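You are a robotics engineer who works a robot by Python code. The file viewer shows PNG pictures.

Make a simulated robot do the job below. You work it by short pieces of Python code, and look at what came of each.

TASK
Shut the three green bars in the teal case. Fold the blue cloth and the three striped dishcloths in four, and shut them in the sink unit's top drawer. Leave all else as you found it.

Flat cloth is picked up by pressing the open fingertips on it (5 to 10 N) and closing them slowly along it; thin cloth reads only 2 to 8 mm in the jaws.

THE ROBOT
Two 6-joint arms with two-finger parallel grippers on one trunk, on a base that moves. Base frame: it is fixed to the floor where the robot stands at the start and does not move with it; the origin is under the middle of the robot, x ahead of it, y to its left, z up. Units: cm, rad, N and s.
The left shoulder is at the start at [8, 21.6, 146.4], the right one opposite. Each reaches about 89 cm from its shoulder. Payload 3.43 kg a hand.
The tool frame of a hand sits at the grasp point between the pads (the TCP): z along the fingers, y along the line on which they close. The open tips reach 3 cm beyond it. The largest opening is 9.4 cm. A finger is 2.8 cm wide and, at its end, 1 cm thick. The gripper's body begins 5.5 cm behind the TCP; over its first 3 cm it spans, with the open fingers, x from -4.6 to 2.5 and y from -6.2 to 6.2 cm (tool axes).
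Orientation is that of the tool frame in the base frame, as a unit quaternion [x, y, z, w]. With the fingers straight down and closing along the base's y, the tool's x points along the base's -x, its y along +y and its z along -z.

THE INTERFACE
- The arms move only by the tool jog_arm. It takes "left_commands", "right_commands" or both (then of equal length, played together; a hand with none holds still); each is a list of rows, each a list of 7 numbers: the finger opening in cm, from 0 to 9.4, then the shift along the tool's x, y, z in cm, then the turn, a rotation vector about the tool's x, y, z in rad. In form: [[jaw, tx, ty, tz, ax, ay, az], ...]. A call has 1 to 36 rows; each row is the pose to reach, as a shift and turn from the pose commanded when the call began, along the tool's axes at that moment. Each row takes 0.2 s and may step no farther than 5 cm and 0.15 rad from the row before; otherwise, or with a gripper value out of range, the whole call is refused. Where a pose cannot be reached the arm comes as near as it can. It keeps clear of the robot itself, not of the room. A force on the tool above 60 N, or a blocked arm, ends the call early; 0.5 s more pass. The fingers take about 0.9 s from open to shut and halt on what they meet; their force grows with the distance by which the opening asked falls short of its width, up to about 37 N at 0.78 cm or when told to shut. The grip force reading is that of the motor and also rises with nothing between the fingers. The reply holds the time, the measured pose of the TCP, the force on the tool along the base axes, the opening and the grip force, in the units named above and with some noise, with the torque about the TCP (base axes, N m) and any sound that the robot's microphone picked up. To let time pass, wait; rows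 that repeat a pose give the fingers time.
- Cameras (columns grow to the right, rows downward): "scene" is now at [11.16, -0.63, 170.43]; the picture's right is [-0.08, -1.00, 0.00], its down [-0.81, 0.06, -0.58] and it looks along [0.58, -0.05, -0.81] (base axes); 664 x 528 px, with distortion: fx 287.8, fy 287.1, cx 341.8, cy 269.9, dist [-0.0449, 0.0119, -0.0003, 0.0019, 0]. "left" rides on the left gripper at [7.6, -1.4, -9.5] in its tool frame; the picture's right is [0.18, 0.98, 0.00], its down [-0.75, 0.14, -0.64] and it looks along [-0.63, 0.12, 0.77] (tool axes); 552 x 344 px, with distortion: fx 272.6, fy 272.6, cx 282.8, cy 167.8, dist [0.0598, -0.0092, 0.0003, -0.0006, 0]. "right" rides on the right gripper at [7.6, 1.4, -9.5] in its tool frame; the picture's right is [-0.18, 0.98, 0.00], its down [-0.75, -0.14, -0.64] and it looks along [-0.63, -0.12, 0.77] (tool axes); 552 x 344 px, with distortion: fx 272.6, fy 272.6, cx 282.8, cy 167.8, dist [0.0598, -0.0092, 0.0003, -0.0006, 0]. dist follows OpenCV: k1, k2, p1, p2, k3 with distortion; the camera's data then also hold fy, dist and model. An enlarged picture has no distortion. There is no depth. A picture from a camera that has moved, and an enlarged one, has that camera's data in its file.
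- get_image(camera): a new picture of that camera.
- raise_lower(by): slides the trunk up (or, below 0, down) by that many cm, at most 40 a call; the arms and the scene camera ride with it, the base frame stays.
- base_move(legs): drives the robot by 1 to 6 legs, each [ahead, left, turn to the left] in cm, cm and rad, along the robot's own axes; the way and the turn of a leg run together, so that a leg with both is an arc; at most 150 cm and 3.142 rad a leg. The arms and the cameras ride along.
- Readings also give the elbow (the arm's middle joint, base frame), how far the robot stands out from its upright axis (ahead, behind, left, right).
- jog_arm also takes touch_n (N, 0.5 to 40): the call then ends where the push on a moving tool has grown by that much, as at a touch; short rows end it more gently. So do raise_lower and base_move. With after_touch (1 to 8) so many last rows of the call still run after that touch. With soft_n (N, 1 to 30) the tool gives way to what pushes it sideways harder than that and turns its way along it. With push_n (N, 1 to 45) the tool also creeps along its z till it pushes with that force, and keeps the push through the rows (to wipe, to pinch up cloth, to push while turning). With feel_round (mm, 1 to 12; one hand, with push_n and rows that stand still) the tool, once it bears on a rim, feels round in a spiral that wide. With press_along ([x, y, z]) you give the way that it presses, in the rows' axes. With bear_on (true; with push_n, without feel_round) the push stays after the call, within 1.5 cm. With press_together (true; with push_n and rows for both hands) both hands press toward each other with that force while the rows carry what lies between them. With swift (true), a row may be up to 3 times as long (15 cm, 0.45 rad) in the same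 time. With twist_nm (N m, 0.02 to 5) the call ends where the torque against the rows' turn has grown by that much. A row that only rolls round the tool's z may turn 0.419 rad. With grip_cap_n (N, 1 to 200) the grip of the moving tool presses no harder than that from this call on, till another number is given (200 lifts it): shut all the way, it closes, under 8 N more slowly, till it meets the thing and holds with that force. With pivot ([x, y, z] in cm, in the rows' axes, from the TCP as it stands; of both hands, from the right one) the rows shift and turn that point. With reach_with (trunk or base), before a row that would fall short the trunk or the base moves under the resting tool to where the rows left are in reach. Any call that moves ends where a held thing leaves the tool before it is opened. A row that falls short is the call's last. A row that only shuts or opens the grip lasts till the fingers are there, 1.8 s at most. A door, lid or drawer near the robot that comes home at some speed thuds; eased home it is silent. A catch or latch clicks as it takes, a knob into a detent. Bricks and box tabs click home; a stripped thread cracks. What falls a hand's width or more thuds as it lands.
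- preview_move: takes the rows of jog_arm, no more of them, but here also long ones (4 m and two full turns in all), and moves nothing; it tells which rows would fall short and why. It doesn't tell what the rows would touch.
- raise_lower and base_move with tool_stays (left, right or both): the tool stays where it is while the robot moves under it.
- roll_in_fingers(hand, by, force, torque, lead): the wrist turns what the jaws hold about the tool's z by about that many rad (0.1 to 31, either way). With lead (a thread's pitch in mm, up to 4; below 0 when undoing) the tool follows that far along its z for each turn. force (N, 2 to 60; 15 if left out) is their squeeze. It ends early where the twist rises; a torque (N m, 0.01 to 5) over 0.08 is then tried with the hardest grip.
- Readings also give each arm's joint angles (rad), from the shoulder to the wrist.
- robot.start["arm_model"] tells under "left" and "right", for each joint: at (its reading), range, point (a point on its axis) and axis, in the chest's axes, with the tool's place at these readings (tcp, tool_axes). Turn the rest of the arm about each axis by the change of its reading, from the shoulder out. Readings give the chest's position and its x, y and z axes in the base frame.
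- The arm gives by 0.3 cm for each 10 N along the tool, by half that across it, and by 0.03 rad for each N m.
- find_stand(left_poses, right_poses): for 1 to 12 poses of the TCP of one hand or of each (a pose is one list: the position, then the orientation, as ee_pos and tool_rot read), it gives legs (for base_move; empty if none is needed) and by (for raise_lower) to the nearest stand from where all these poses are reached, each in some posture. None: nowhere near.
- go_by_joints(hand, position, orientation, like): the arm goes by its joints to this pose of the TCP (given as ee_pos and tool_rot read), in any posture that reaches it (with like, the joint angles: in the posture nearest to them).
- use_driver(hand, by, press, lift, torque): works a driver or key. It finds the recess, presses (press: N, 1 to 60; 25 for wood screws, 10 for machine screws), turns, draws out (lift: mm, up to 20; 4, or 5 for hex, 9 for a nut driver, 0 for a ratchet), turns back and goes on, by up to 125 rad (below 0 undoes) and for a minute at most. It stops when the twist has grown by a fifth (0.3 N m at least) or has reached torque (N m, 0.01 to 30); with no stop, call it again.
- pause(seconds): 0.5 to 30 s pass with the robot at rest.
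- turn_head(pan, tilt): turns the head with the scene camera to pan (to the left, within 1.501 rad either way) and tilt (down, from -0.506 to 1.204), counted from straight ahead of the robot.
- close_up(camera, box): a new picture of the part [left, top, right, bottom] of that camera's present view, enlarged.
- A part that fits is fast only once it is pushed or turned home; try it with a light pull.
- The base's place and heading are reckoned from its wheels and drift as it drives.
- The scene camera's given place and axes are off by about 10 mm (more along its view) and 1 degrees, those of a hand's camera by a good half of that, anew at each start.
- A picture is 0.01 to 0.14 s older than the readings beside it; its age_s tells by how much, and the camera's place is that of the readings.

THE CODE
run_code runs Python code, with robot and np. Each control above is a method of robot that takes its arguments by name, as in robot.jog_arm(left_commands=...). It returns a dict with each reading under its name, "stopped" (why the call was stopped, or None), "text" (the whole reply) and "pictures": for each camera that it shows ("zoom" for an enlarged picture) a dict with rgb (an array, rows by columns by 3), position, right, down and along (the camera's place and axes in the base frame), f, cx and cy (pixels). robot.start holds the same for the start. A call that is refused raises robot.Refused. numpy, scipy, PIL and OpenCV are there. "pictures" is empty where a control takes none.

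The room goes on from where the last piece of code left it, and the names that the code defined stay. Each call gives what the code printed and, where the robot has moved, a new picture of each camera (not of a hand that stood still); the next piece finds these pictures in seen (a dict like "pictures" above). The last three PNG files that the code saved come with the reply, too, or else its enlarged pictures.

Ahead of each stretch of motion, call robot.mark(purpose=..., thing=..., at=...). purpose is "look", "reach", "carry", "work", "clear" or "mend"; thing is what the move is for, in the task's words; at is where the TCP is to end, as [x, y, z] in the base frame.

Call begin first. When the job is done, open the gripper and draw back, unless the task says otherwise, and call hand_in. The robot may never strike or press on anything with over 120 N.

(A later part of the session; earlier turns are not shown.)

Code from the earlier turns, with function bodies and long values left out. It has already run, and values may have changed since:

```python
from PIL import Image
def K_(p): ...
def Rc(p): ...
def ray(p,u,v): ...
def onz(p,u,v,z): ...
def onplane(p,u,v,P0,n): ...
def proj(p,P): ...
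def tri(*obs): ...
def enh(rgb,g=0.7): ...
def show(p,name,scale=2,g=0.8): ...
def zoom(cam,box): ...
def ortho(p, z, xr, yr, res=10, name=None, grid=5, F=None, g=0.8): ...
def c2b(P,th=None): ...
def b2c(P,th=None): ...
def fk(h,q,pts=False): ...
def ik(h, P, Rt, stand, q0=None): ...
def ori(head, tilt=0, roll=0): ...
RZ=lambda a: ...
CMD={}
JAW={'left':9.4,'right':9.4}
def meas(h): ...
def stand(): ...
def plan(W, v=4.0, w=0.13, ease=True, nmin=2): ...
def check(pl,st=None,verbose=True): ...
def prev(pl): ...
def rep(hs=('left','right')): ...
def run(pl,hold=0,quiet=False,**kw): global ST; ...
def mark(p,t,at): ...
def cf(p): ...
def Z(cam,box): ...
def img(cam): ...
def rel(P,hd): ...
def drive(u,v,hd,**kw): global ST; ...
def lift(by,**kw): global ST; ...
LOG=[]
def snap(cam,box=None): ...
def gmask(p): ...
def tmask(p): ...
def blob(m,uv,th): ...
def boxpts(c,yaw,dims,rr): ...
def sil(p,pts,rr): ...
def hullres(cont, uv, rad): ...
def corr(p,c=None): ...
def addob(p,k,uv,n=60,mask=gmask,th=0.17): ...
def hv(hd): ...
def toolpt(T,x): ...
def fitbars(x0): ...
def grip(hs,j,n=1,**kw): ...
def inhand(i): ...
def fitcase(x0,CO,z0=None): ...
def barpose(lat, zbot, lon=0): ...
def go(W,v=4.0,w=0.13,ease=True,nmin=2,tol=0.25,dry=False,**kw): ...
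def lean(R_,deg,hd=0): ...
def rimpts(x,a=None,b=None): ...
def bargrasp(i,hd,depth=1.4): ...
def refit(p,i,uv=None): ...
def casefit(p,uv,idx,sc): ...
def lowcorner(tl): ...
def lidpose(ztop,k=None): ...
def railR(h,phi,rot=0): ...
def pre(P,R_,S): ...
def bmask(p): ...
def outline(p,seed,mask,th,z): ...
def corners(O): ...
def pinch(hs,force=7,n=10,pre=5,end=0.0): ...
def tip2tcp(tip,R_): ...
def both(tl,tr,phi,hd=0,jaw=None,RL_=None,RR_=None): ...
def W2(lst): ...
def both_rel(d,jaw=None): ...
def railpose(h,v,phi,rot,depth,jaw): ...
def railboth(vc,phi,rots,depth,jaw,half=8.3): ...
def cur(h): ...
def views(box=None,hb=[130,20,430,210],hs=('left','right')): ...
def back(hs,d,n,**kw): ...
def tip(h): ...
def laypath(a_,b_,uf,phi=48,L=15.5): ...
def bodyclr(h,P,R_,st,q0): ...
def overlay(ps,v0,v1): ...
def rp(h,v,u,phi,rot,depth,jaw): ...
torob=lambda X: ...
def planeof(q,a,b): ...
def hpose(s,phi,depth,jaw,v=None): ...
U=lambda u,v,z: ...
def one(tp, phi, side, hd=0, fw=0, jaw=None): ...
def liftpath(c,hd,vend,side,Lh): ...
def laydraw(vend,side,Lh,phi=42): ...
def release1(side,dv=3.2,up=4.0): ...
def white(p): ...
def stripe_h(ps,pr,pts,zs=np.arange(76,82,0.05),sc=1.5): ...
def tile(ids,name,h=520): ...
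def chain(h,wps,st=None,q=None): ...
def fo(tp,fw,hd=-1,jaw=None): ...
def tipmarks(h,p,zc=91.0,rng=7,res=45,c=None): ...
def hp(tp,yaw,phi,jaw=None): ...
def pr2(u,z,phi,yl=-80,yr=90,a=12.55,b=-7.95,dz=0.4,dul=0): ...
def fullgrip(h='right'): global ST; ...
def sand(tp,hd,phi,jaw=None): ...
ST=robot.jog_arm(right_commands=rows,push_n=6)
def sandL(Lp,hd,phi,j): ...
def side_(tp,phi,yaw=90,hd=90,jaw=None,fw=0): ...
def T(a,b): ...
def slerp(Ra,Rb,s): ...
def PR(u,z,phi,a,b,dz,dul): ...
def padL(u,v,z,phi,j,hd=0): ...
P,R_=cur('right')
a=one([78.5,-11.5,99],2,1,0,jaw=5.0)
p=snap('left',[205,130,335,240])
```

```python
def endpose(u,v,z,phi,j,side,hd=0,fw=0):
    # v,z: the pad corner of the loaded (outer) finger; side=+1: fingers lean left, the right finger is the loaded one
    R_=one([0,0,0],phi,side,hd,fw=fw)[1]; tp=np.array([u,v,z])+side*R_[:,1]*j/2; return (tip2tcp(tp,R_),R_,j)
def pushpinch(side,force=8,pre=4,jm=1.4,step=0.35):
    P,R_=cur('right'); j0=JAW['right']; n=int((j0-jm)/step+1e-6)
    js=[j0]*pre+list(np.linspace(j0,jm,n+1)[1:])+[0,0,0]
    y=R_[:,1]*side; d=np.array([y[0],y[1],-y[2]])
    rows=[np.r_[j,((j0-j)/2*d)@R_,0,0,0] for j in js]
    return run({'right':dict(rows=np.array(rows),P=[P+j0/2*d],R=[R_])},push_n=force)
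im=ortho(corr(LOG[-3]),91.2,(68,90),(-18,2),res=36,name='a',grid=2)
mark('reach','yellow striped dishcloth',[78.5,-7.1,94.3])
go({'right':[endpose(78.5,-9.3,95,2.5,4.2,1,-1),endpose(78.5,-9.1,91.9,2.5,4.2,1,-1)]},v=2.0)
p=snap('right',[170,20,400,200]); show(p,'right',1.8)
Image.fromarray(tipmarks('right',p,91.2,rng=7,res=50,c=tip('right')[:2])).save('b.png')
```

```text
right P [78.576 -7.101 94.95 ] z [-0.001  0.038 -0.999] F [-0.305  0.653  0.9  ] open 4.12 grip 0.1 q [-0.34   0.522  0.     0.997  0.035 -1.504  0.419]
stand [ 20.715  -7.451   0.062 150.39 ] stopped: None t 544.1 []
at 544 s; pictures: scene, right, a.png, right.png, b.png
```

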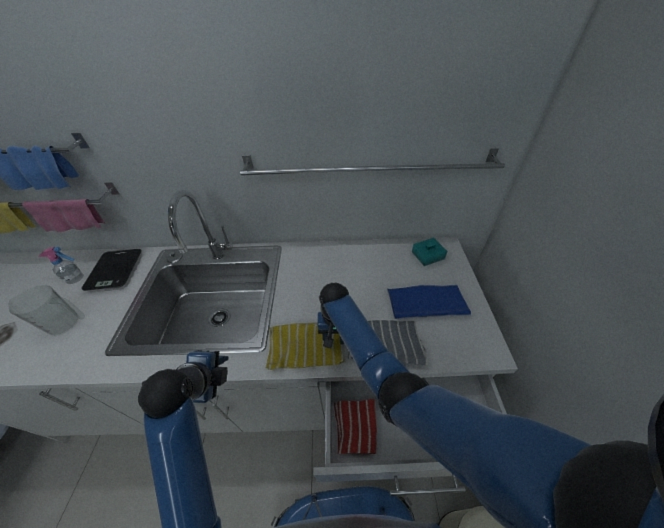

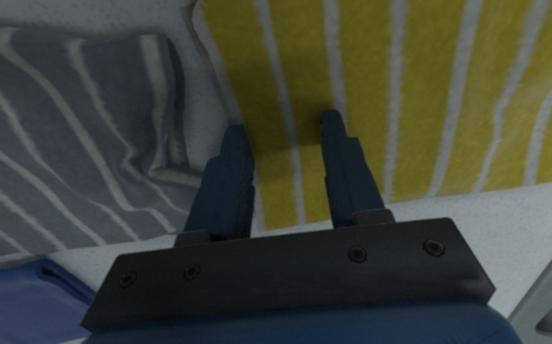

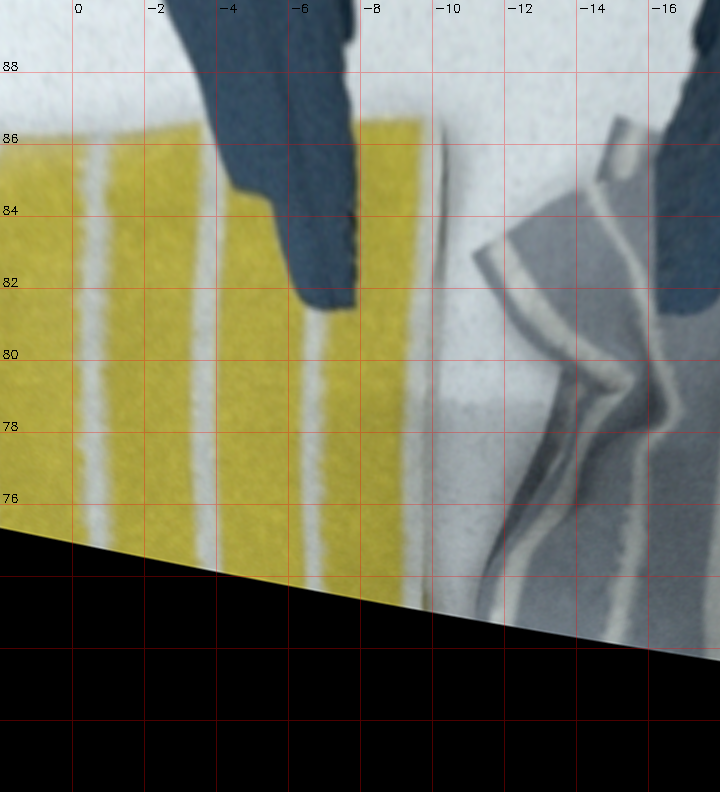

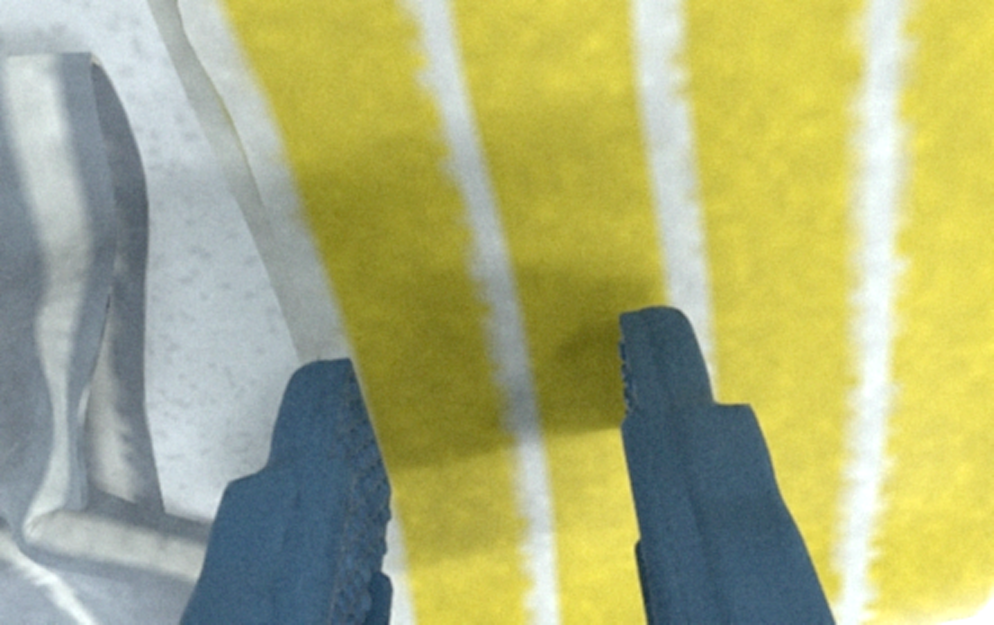

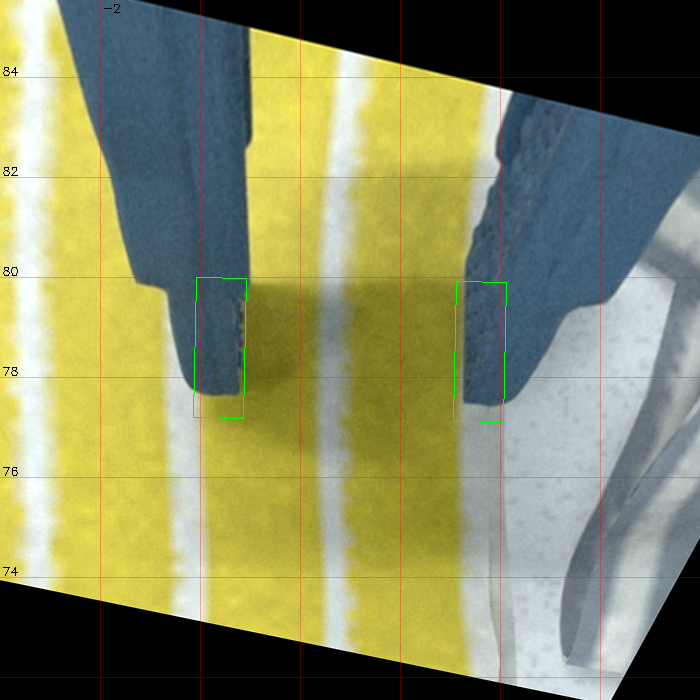

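```python
go({'right':[endpose(78.5,-9.05,91.3,2.5,4.2,1,-1)]},v=0.6,quiet=True)
pushpinch(1)
print(tip('right'))
p=snap('right',[170,0,400,200]); show(p,'right',1.8)
p=snap('left',[205,110,335,240]); show(p,'left',1.7)
p=snap('scene',[295,305,365,375]); show(p,'a',1.5)
```

```text
right P [78.636 -4.976 94.28 ] z [ 0.005  0.038 -0.999] F [-2.547 -0.118  7.5  ] open 0.0 grip 22.8 q [-0.377  0.562  0.     0.906  0.031 -1.447  0.449]
stand [ 20.627  -7.498   0.062 150.4  ] stopped: None t 548.2 []
[78.652 -4.862 91.282]
at 548 s; pictures: scene, right, right.png, left.png, a.png
```

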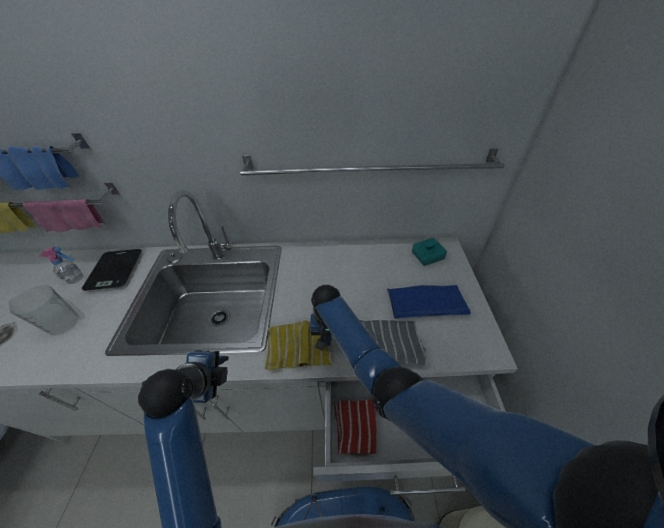

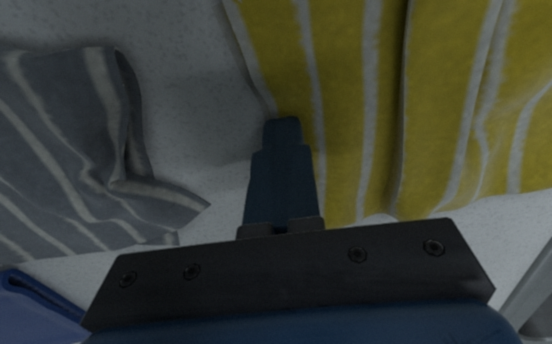

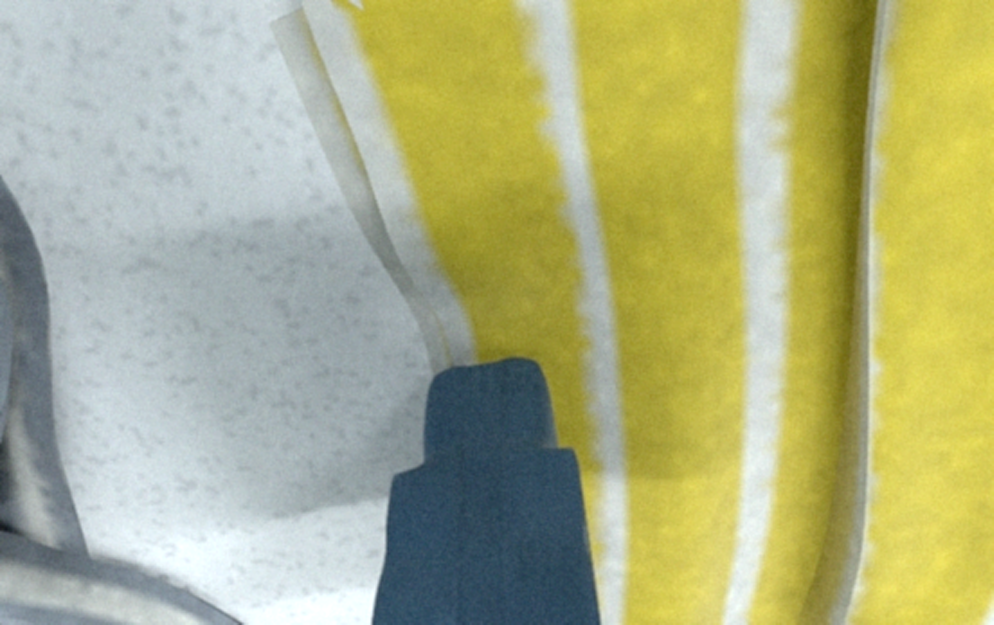

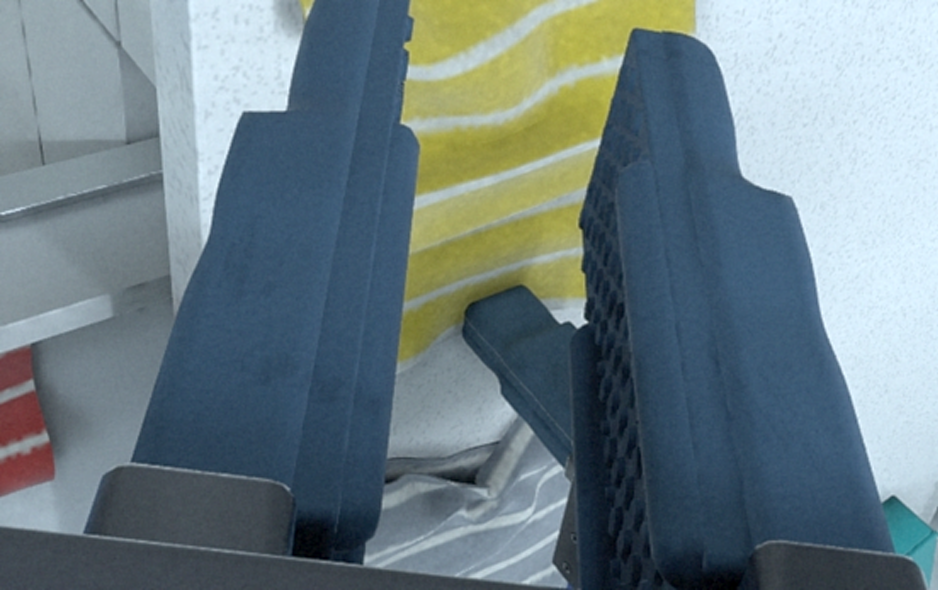

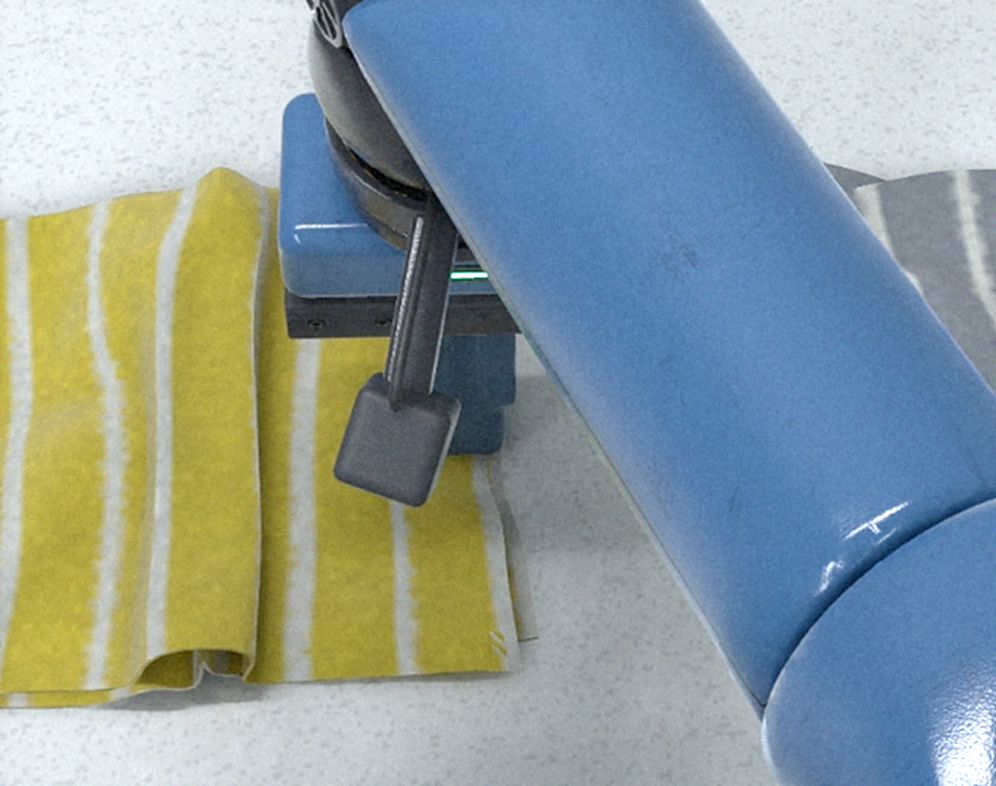

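```python
mark('mend','yellow striped dishcloth',[78.6,-6.9,94.3])
P,R_=cur('right')
rows=[]
for j in np.linspace(0,4.8,8)[1:]:
    rows.append(np.r_[j,np.array([0,-2.0*j/4.8,0.08*j/4.8])@R_,0,0,0])
rows.append(rows[-1])
run({'right':dict(rows=np.array(rows),P=[P],R=[R_])},push_n=6)
print(tip('right'))
p=snap('right',[170,0,400,200]); show(p,'right',1.8)
p=snap('scene',[255,305,365,385]); show(p,'a',1.5)
```

```text
right P [78.643 -6.858 94.37 ] z [ 0.001  0.038 -0.999] F [-2.641  1.919  6.3  ] open 4.78 grip 0.1 q [-0.342  0.532  0.     0.96   0.035 -1.477  0.417]
stand [ 20.639  -7.419   0.062 150.39 ] stopped: None t 550.1 []
[78.647 -6.744 91.372]
at 550 s; pictures: scene, right, right.png, a.png
```

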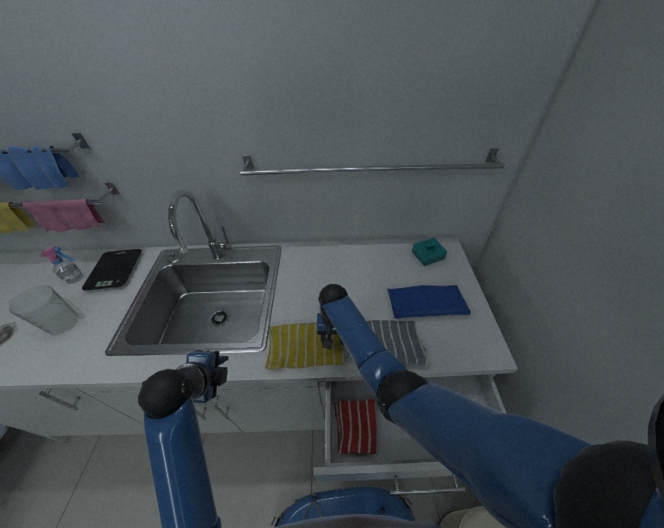

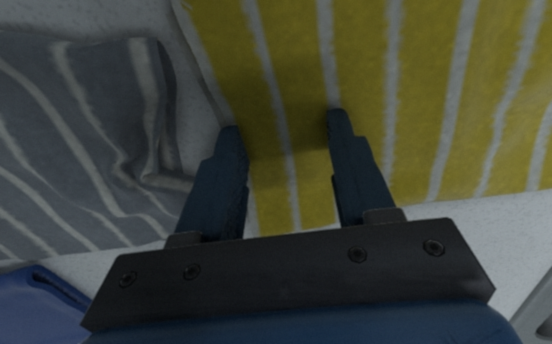

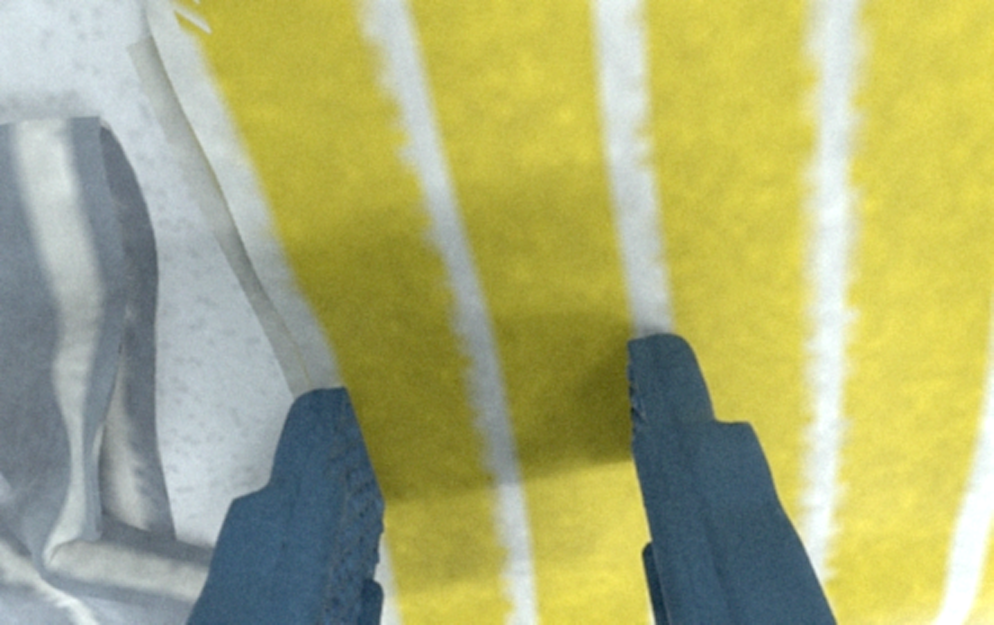

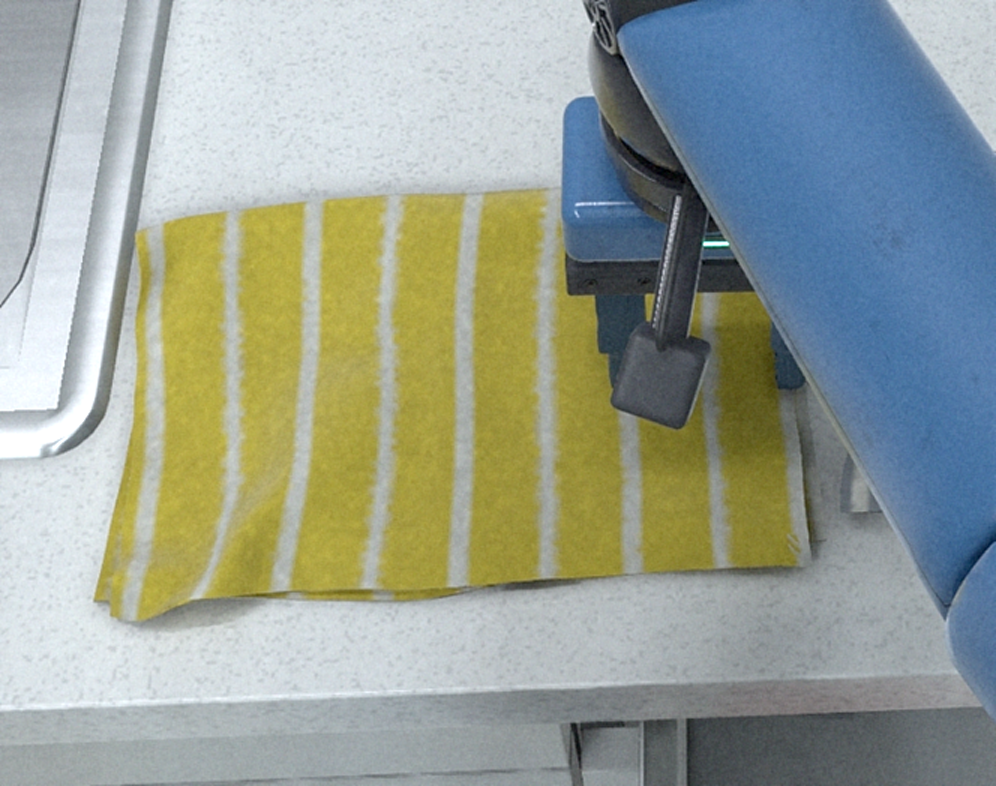

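```python
mark('reach','yellow striped dishcloth',[78.6,-4.4,94.3])
P,R_=cur('right'); pad=tip('right')-R_[:,1]*2.4; print(pad)
go({'right':[endpose(pad[0],pad[1],91.27,0,4.8,1,-1)]},v=0.6,quiet=True)
print(meas('right')[1][:,2],ST['right_ft_torque'],ST['right_contact_force'])
pushpinch(1,force=10,pre=5)
print(tip('right'))
p=snap('right',[170,0,400,200]); show(p,'right',1.8)
p=snap('left',[205,110,335,240]); show(p,'left',1.7)
p=snap('scene',[275,305,365,375]); show(p,'a',1.5)
```

```text
[78.606 -9.142 91.281]
[ 0.004 -0.    -1.   ] [-0.11, -0.17, 0.09] [-3.2, -0.1, 5.8]
right P [78.712 -4.481 94.26 ] z [ 0.002 -0.004 -1.   ] F [-1.199 -1.234 11.4  ] open 0.46 grip 5.2 q [-0.398  0.595  0.     0.848 -0.003 -1.443  0.476]
stand [ 20.587  -7.492   0.062 150.39 ] stopped: None t 554.3 []
[78.716 -4.494 91.26 ]
at 554 s; pictures: scene, right, right.png, left.png, a.png
```

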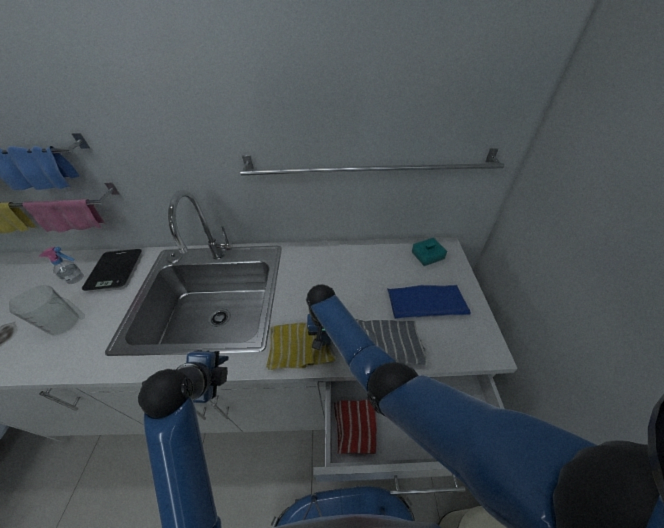

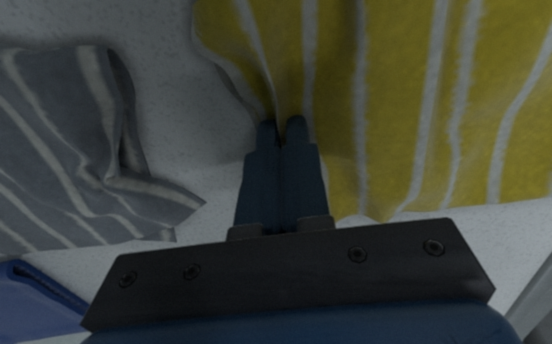

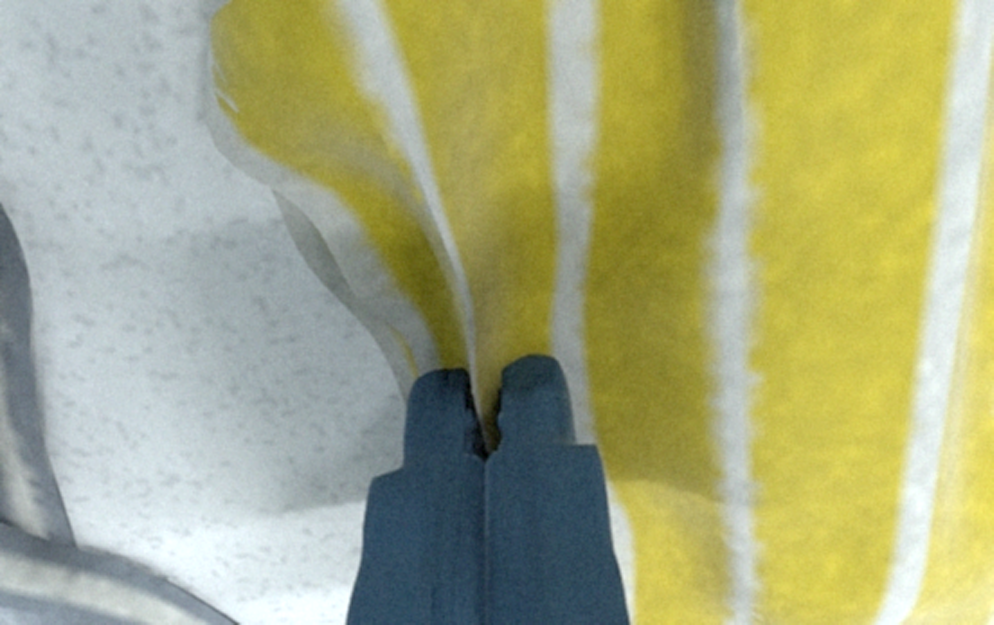

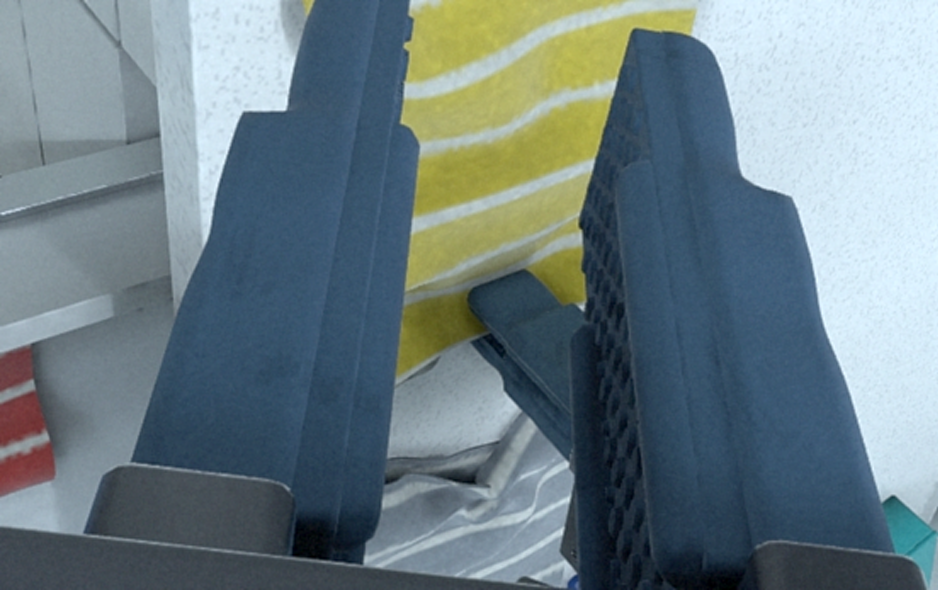

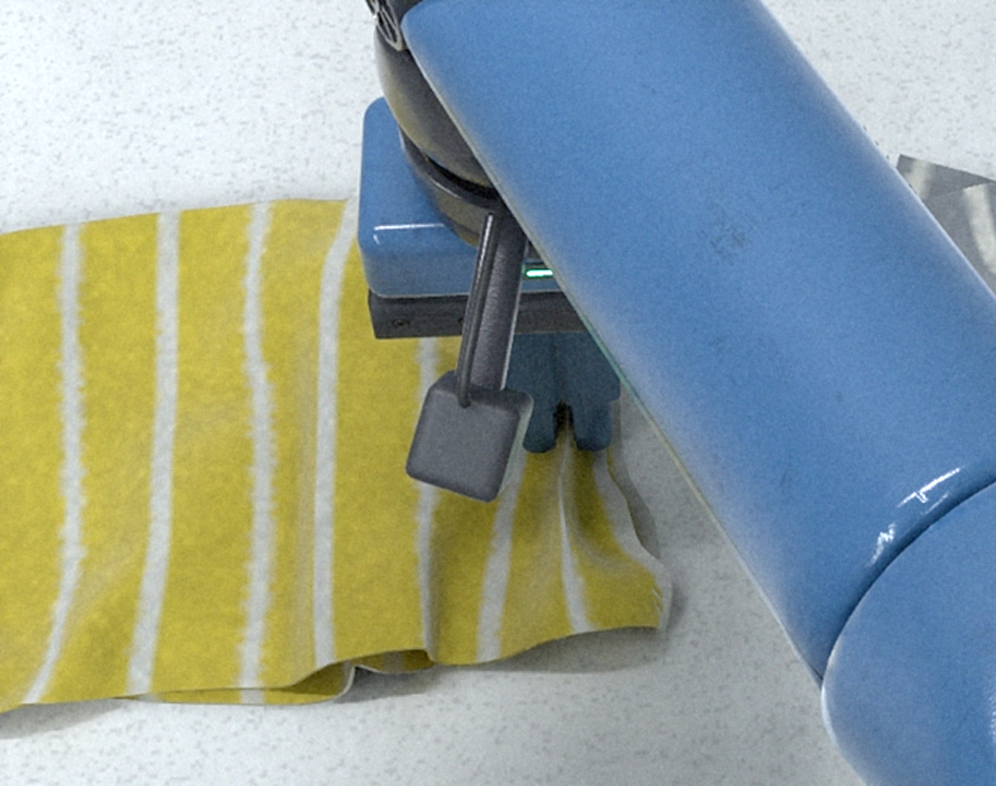

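```python
print(ST['text'])
r=robot.get_image(camera='right'); print({k:v for k,v in r.items() if k not in('pictures',)})
```

```text
time_s: 554.3
left_ee_pos: [57.95, 29.04, 112.49]
left_tool_rot: [0.652, 0.695, 0.238, 0.188]
left_contact_force: [0.8, -0.1, 1.6]
left_mean force: [0.92, -0.02, 1.55]
left_ft_torque: [0.21, 0.4, 0.01]
left_opening: 2.39
left_finger_force: 0.0
left_joint angles: [0.176, -0.243, 0.0, 2.412, 0.136, -1.569, -1.852]
left_elbow: [20.1, 16.6, 114.3]
right_ee_pos: [78.49, 7.41, 94.26]
right_tool_rot: [-0.066, 0.998, -0.002, 0.001]
right_contact_force: [-1.0, -1.4, 11.4]
right_mean force: [-1.01, -1.39, 11.31]
right_ft_torque: [-0.25, -0.21, -0.01]
right_opening: 0.46
right_finger_force: 5.2
right_joint angles: [-0.398, 0.595, 0.0, 0.848, -0.003, -1.443, 0.476]
right_elbow: [53.1, -10.3, 122.5]
right joints allow a turn about the tool's z of: [2.443, -3.491]
trunk travel left (down, up): [-83.5, 0.5]
robot x, y, heading: [21.65, -4.07, 0.215]
stands out: [63.0, 38.0, 36.0, 35.0]
chest position: [21.48, -4.31, 150.39]
chest axes: [[0.9775, 0.2111, 0.0008], [-0.2111, 0.9775, 0.0001], [-0.0007, -0.0003, 1.0]]
head pan, tilt: [-0.12, 0.82]
stops so far: 1, the hardest at 60 N
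{'stopped': None, 'text': 'taken', 'taken': ''}
at 554 s; pictures: none, as the robot has not moved
```

```python
ST=robot.jog_arm(right_commands=[[0,0,0,0,0,0,0]]*2,push_n=8,grip_cap_n=35); CMD.pop('right',None); rep(['right'])
p=snap('right',[170,0,400,200]); show(p,'right',1.8)
```

```text
right P [78.693 -4.468 94.28 ] z [-0.    -0.002 -1.   ] F [-0.449  0.372  6.9  ] open 0.39 grip 4.0 q [-0.396  0.592  0.     0.855 -0.002 -1.447  0.476]
stand [ 20.64   -7.48    0.062 150.39 ] stopped: None t 554.9 []
at 555 s; pictures: scene, right.png
```

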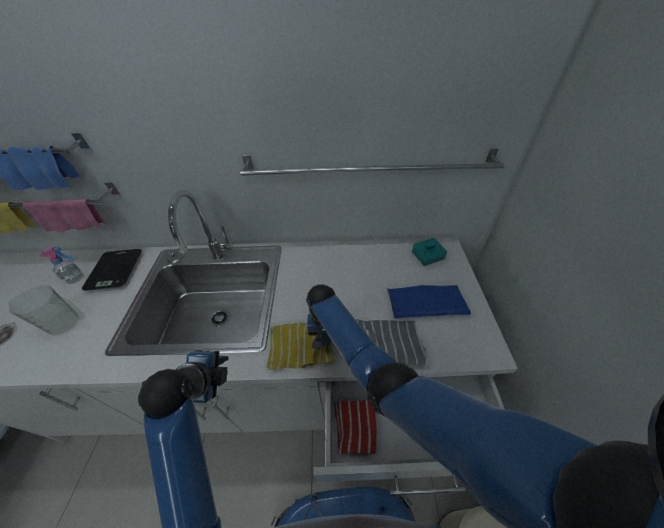

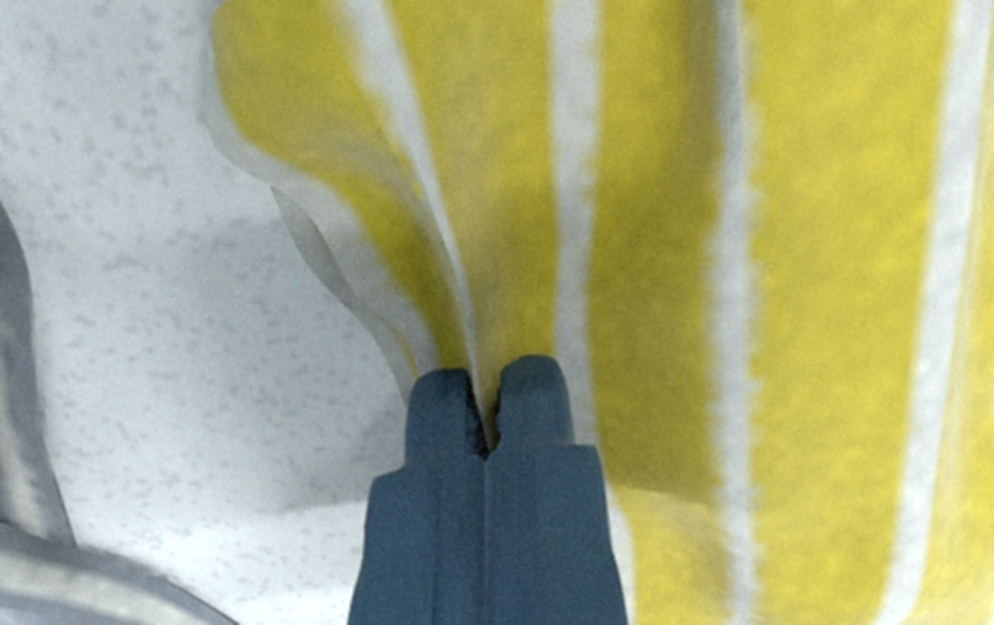

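```python
def regrip(h='right',force=9,j=0.85):
    global ST
    ST=robot.jog_arm(**{h+'_commands':[[j,0,0,0,0,0,0],[0,0,0,0,0,0,0]]},push_n=force,grip_cap_n=200); JAW[h]=0.0; CMD.pop(h,None); rep([h])
regrip()
p=snap('right',[170,0,400,200]); show(p,'right',1.8)
```

```text
right P [78.655 -4.453 94.27 ] z [ 0.     0.004 -1.   ] F [-1.842  1.191  9.1  ] open 0.23 grip 23.1 q [-0.396  0.588  0.     0.859  0.003 -1.447  0.475]
stand [ 20.644  -7.45    0.062 150.39 ] stopped: None t 556.4 []
at 556 s; pictures: scene, right.png
```

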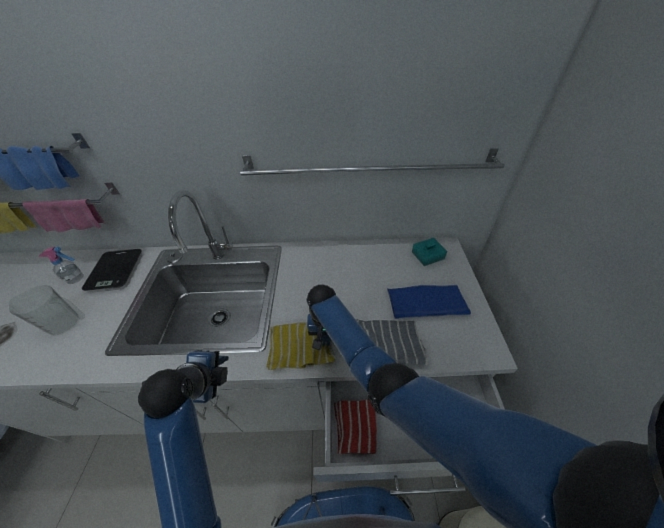

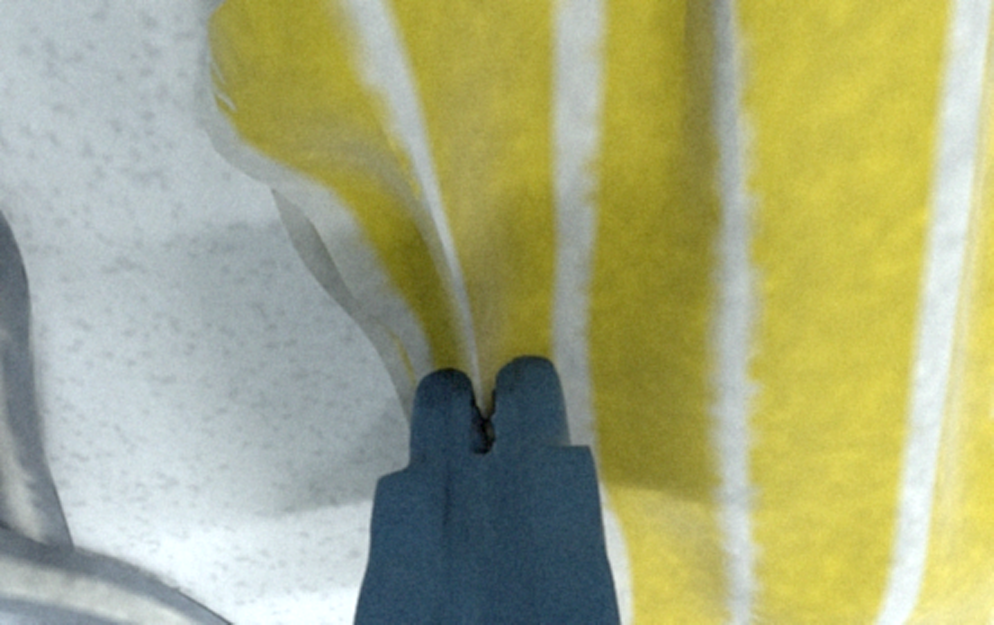

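```python
mark('carry','yellow striped dishcloth',[78.4,-4.2,97.5])
go({'right':[one([78.4,-3.8,94.6],5,1,-1,fw=2)]},v=1.2)
p=snap('right',[120,0,400,220]); show(p,'right',1.8)
p=snap('scene',[275,305,365,375]); show(p,'a',1.5)
```

```text
right P [78.289 -4.134 97.27 ] z [ 0.035  0.085 -0.996] F [-1.87  -0.322  0.5  ] open 0.23 grip 23.1 q [-0.382  0.504  0.     1.096  0.061 -1.532  0.459]
stand [ 20.756  -7.447   0.062 150.39 ] stopped: None t 557.6 []
at 558 s; pictures: scene, right, right.png, a.png
```

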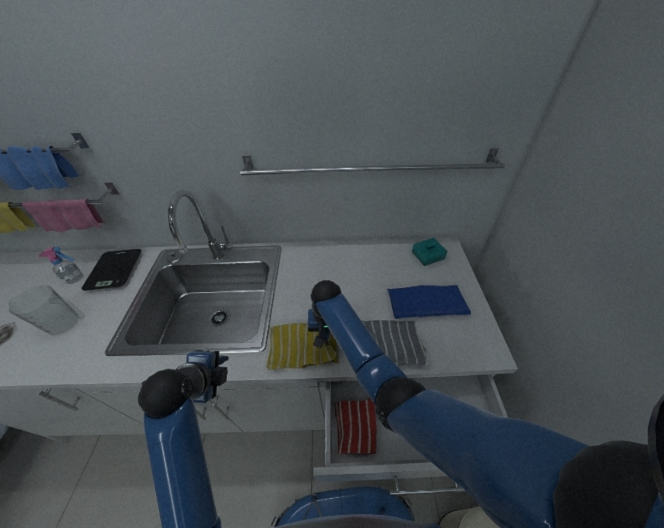

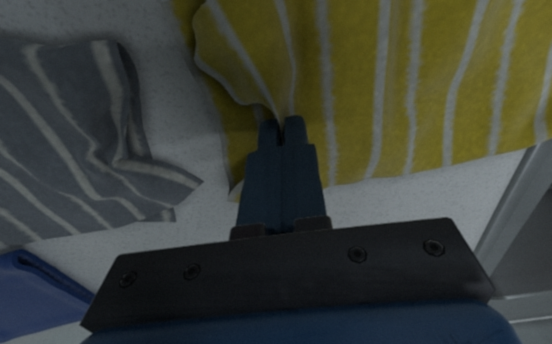

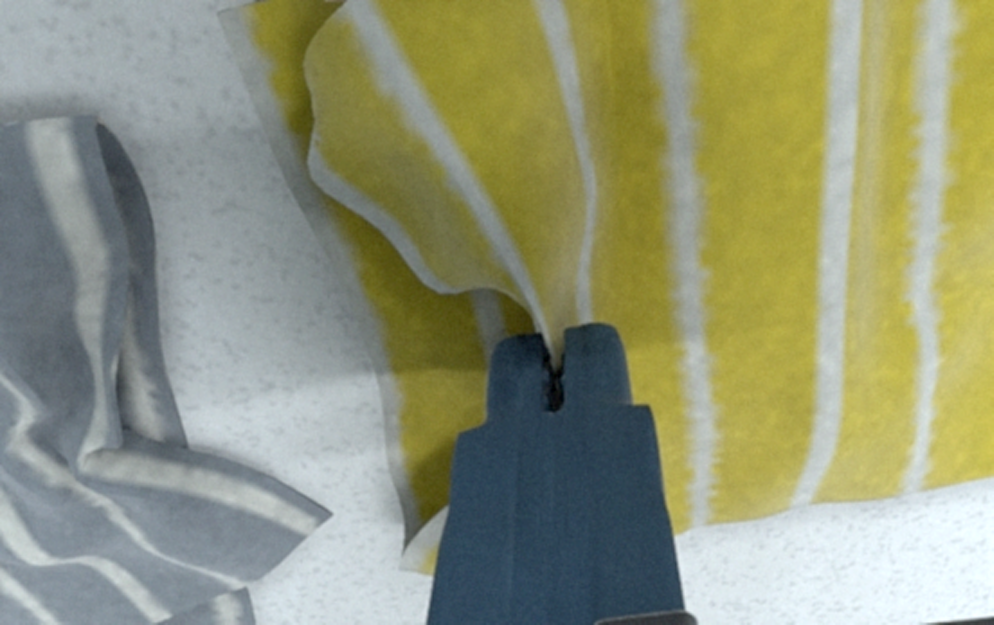

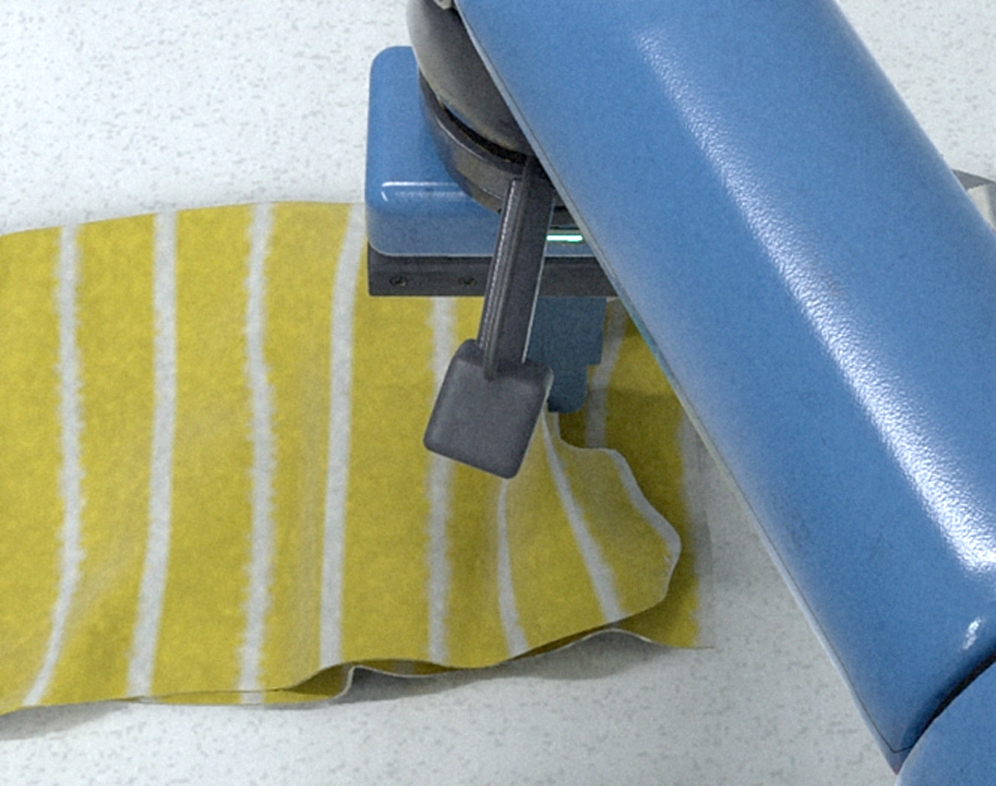

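```python
p=corr(LOG[-2])
for x,y in [(220,12),(300,200),(375,370),(403,560)]: print(np.round(onz(p,x/1.8,y/1.8,91.0),2))
mark('mend','yellow striped dishcloth',[78.6,-6.5,97])
go({'right':[one([78.6,-4.5,91.35],2.5,1,-1)]},v=1.0,quiet=True)
P,R_=cur('right')
rows=[np.r_[0,0,0,0,0,0,0]]*2
for j in (1.2,1.8,2.4): rows.append(np.r_[j,np.array([0,-j/2,0.02*j])@R_,0,0,0])
rows.append(rows[-1])
run({'right':dict(rows=np.array(rows),P=[P],R=[R_])},push_n=6,quiet=True)
P,R_=cur('right')
go({'right':[(P+[0,0,0.9],None,2.9),(P+[0,-1.3,1.6],None,5.0),(P+[0,-1.3,4.5],None,6.0)]},v=1.0)
p=snap('right'); show(p,'right',1.8)
p=snap('scene',[255,305,365,385]); show(p,'a',1.5)
```

```text
[71.22 -8.43 91.  ]
[74.67 -8.41 91.  ]
[78.93 -8.33 91.  ]
[85.39 -9.76 91.  ]
right P [78.577 -7.091 98.83 ] z [ 0.004  0.044 -0.999] F [-2.669  0.406  0.7  ] open 5.98 grip 0.1 q [-0.339  0.501  0.     1.152  0.037 -1.632  0.429]
stand [ 20.723  -7.462   0.062 150.39 ] stopped: None t 562.1 []
at 562 s; pictures: scene, right, right.png, a.png
```

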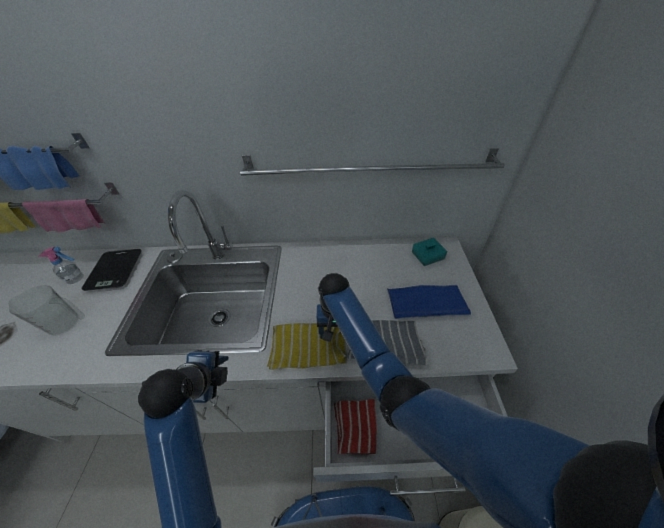

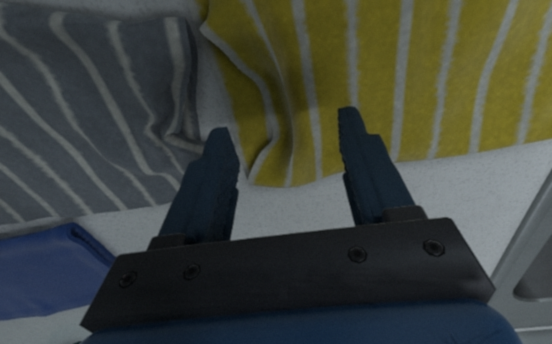

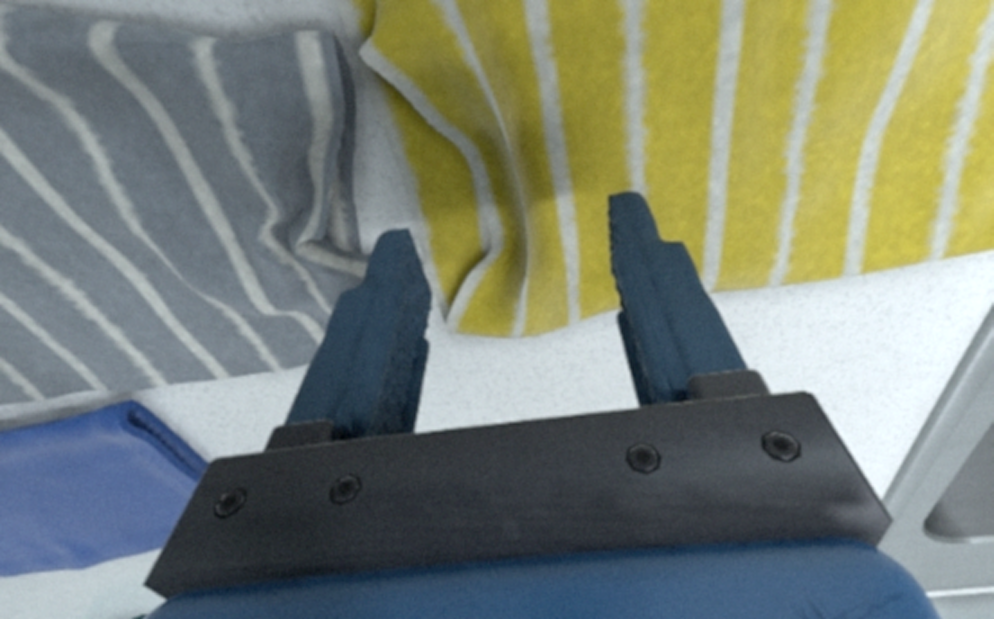

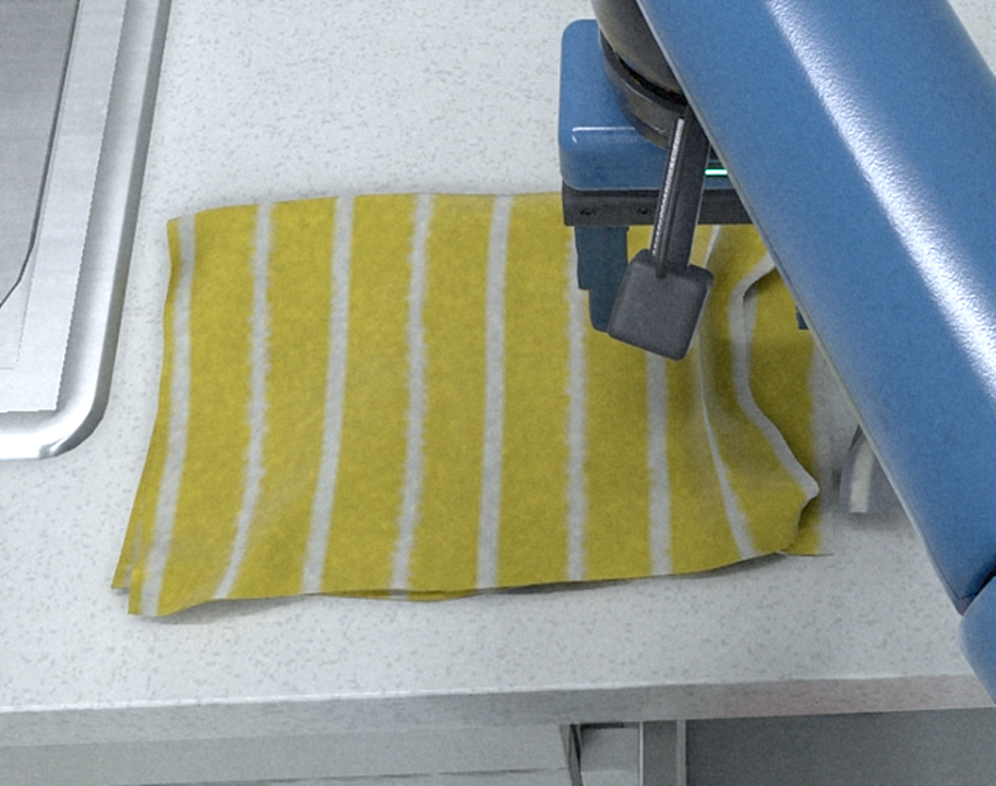

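```python
p=snap('scene',[370,270,490,380]); 
im=ortho(corr(p),91.2,(64,104),(-64,-22),res=21,name='a',grid=2)
def dragpose(c,yaw,phi,jaw,z=91.25):
    R_=lean(ori(yaw,0),phi,yaw); tp=np.array([c[0],c[1],z+1.3*np.sin(np.radians(abs(phi)))]); return (tip2tcp(tp,R_),R_,jaw)
wps=[dragpose((93.2,-45.4),0,24,9,z=96),dragpose((93.2,-45.4),0,24,9),dragpose((90,-47.5),-28,22,9),dragpose((85,-48.8),-58,15,9),dragpose((79,-49),-82,5,9),dragpose((74,-49),-90,0,9)]
def sand2(tp,hd,phi,jaw=None,yaw=-90):
    R_=lean(ori(yaw+hd,0),phi,hd); return (tip2tcp(tp,R_),R_,jaw)
wps+=[sand2([70,-49,96],0,25),sand2([63,-49,94],0,55),sand2([66.5,-49,91.3],0,58),sand2([72,-49,100],0,45),sand2([78,-48,112],0,35),hp([72,-46,118],-50,30),hp([62,-44,116],-15,28),one([57,-42,108],28,-1,0,fw=12),one([56.4,-42,102],30,-1,-1)]
chain('right',wps)
```

```text
[ 92.  -45.4  99.3] err 0.00 [ 0.37  0.65  0.    0.86  0.14 -1.11 -0.34]
[ 92.  -45.4  94.5] err 0.00 [ 0.37  0.73  0.    0.56  0.16 -0.89 -0.38]
[ 89.  -47.   94.5] err 0.00 [ 0.34  0.61  0.    0.79 -0.09 -1.02  0.24]
[ 84.6 -48.1  94.5] err 0.00 [ 0.35  0.58  0.    0.86 -0.18 -1.25  0.77]
[ 79.  -48.7  94.4] err 0.00 [ 0.42  0.5   0.    1.01 -0.08 -1.47  1.07]
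[ 74.  -49.   94.2] err 0.00 [ 0.5   0.38  0.    1.21 -0.   -1.58  1.13]
[ 68.7 -49.   98.7] err 0.00 [ 0.66  0.02  0.    1.76  0.24 -1.42  0.98]
[ 60.5 -49.   95.7] err 0.00 [ 1.04 -0.28  0.    1.74  0.92 -1.03  0.27]
[ 64.  -49.   92.9] err 0.00 [ 0.95 -0.21  0.    1.56  1.02 -0.88  0.19]
[ 69.9 -49.  102.1] err 0.00 [ 0.74 -0.08  0.    1.85  0.51 -1.16  0.83]
[ 76.3 -48.  114.5] err 0.00 [ 0.58  0.22  0.    1.97  0.29 -1.64  1.16]
[ 70.5 -46.  120.6] err 0.00 [ 0.59  0.24  0.    2.22  0.28 -1.98  0.52]
[ 60.6 -44.  118.6] err 0.53 [ 0.7  -0.03  0.    2.48  0.32 -2.01 -0.17]
[ 56.4 -40.6 110.6] err 0.00 [ 0.18 -0.28  0.    2.41 -0.46 -1.81 -0.36]
[ 56.4 -40.5 104.6] err 0.00 [ 0.13 -0.22  0.    2.16 -0.55 -1.87 -0.23]
at 562 s; pictures: a.png
```

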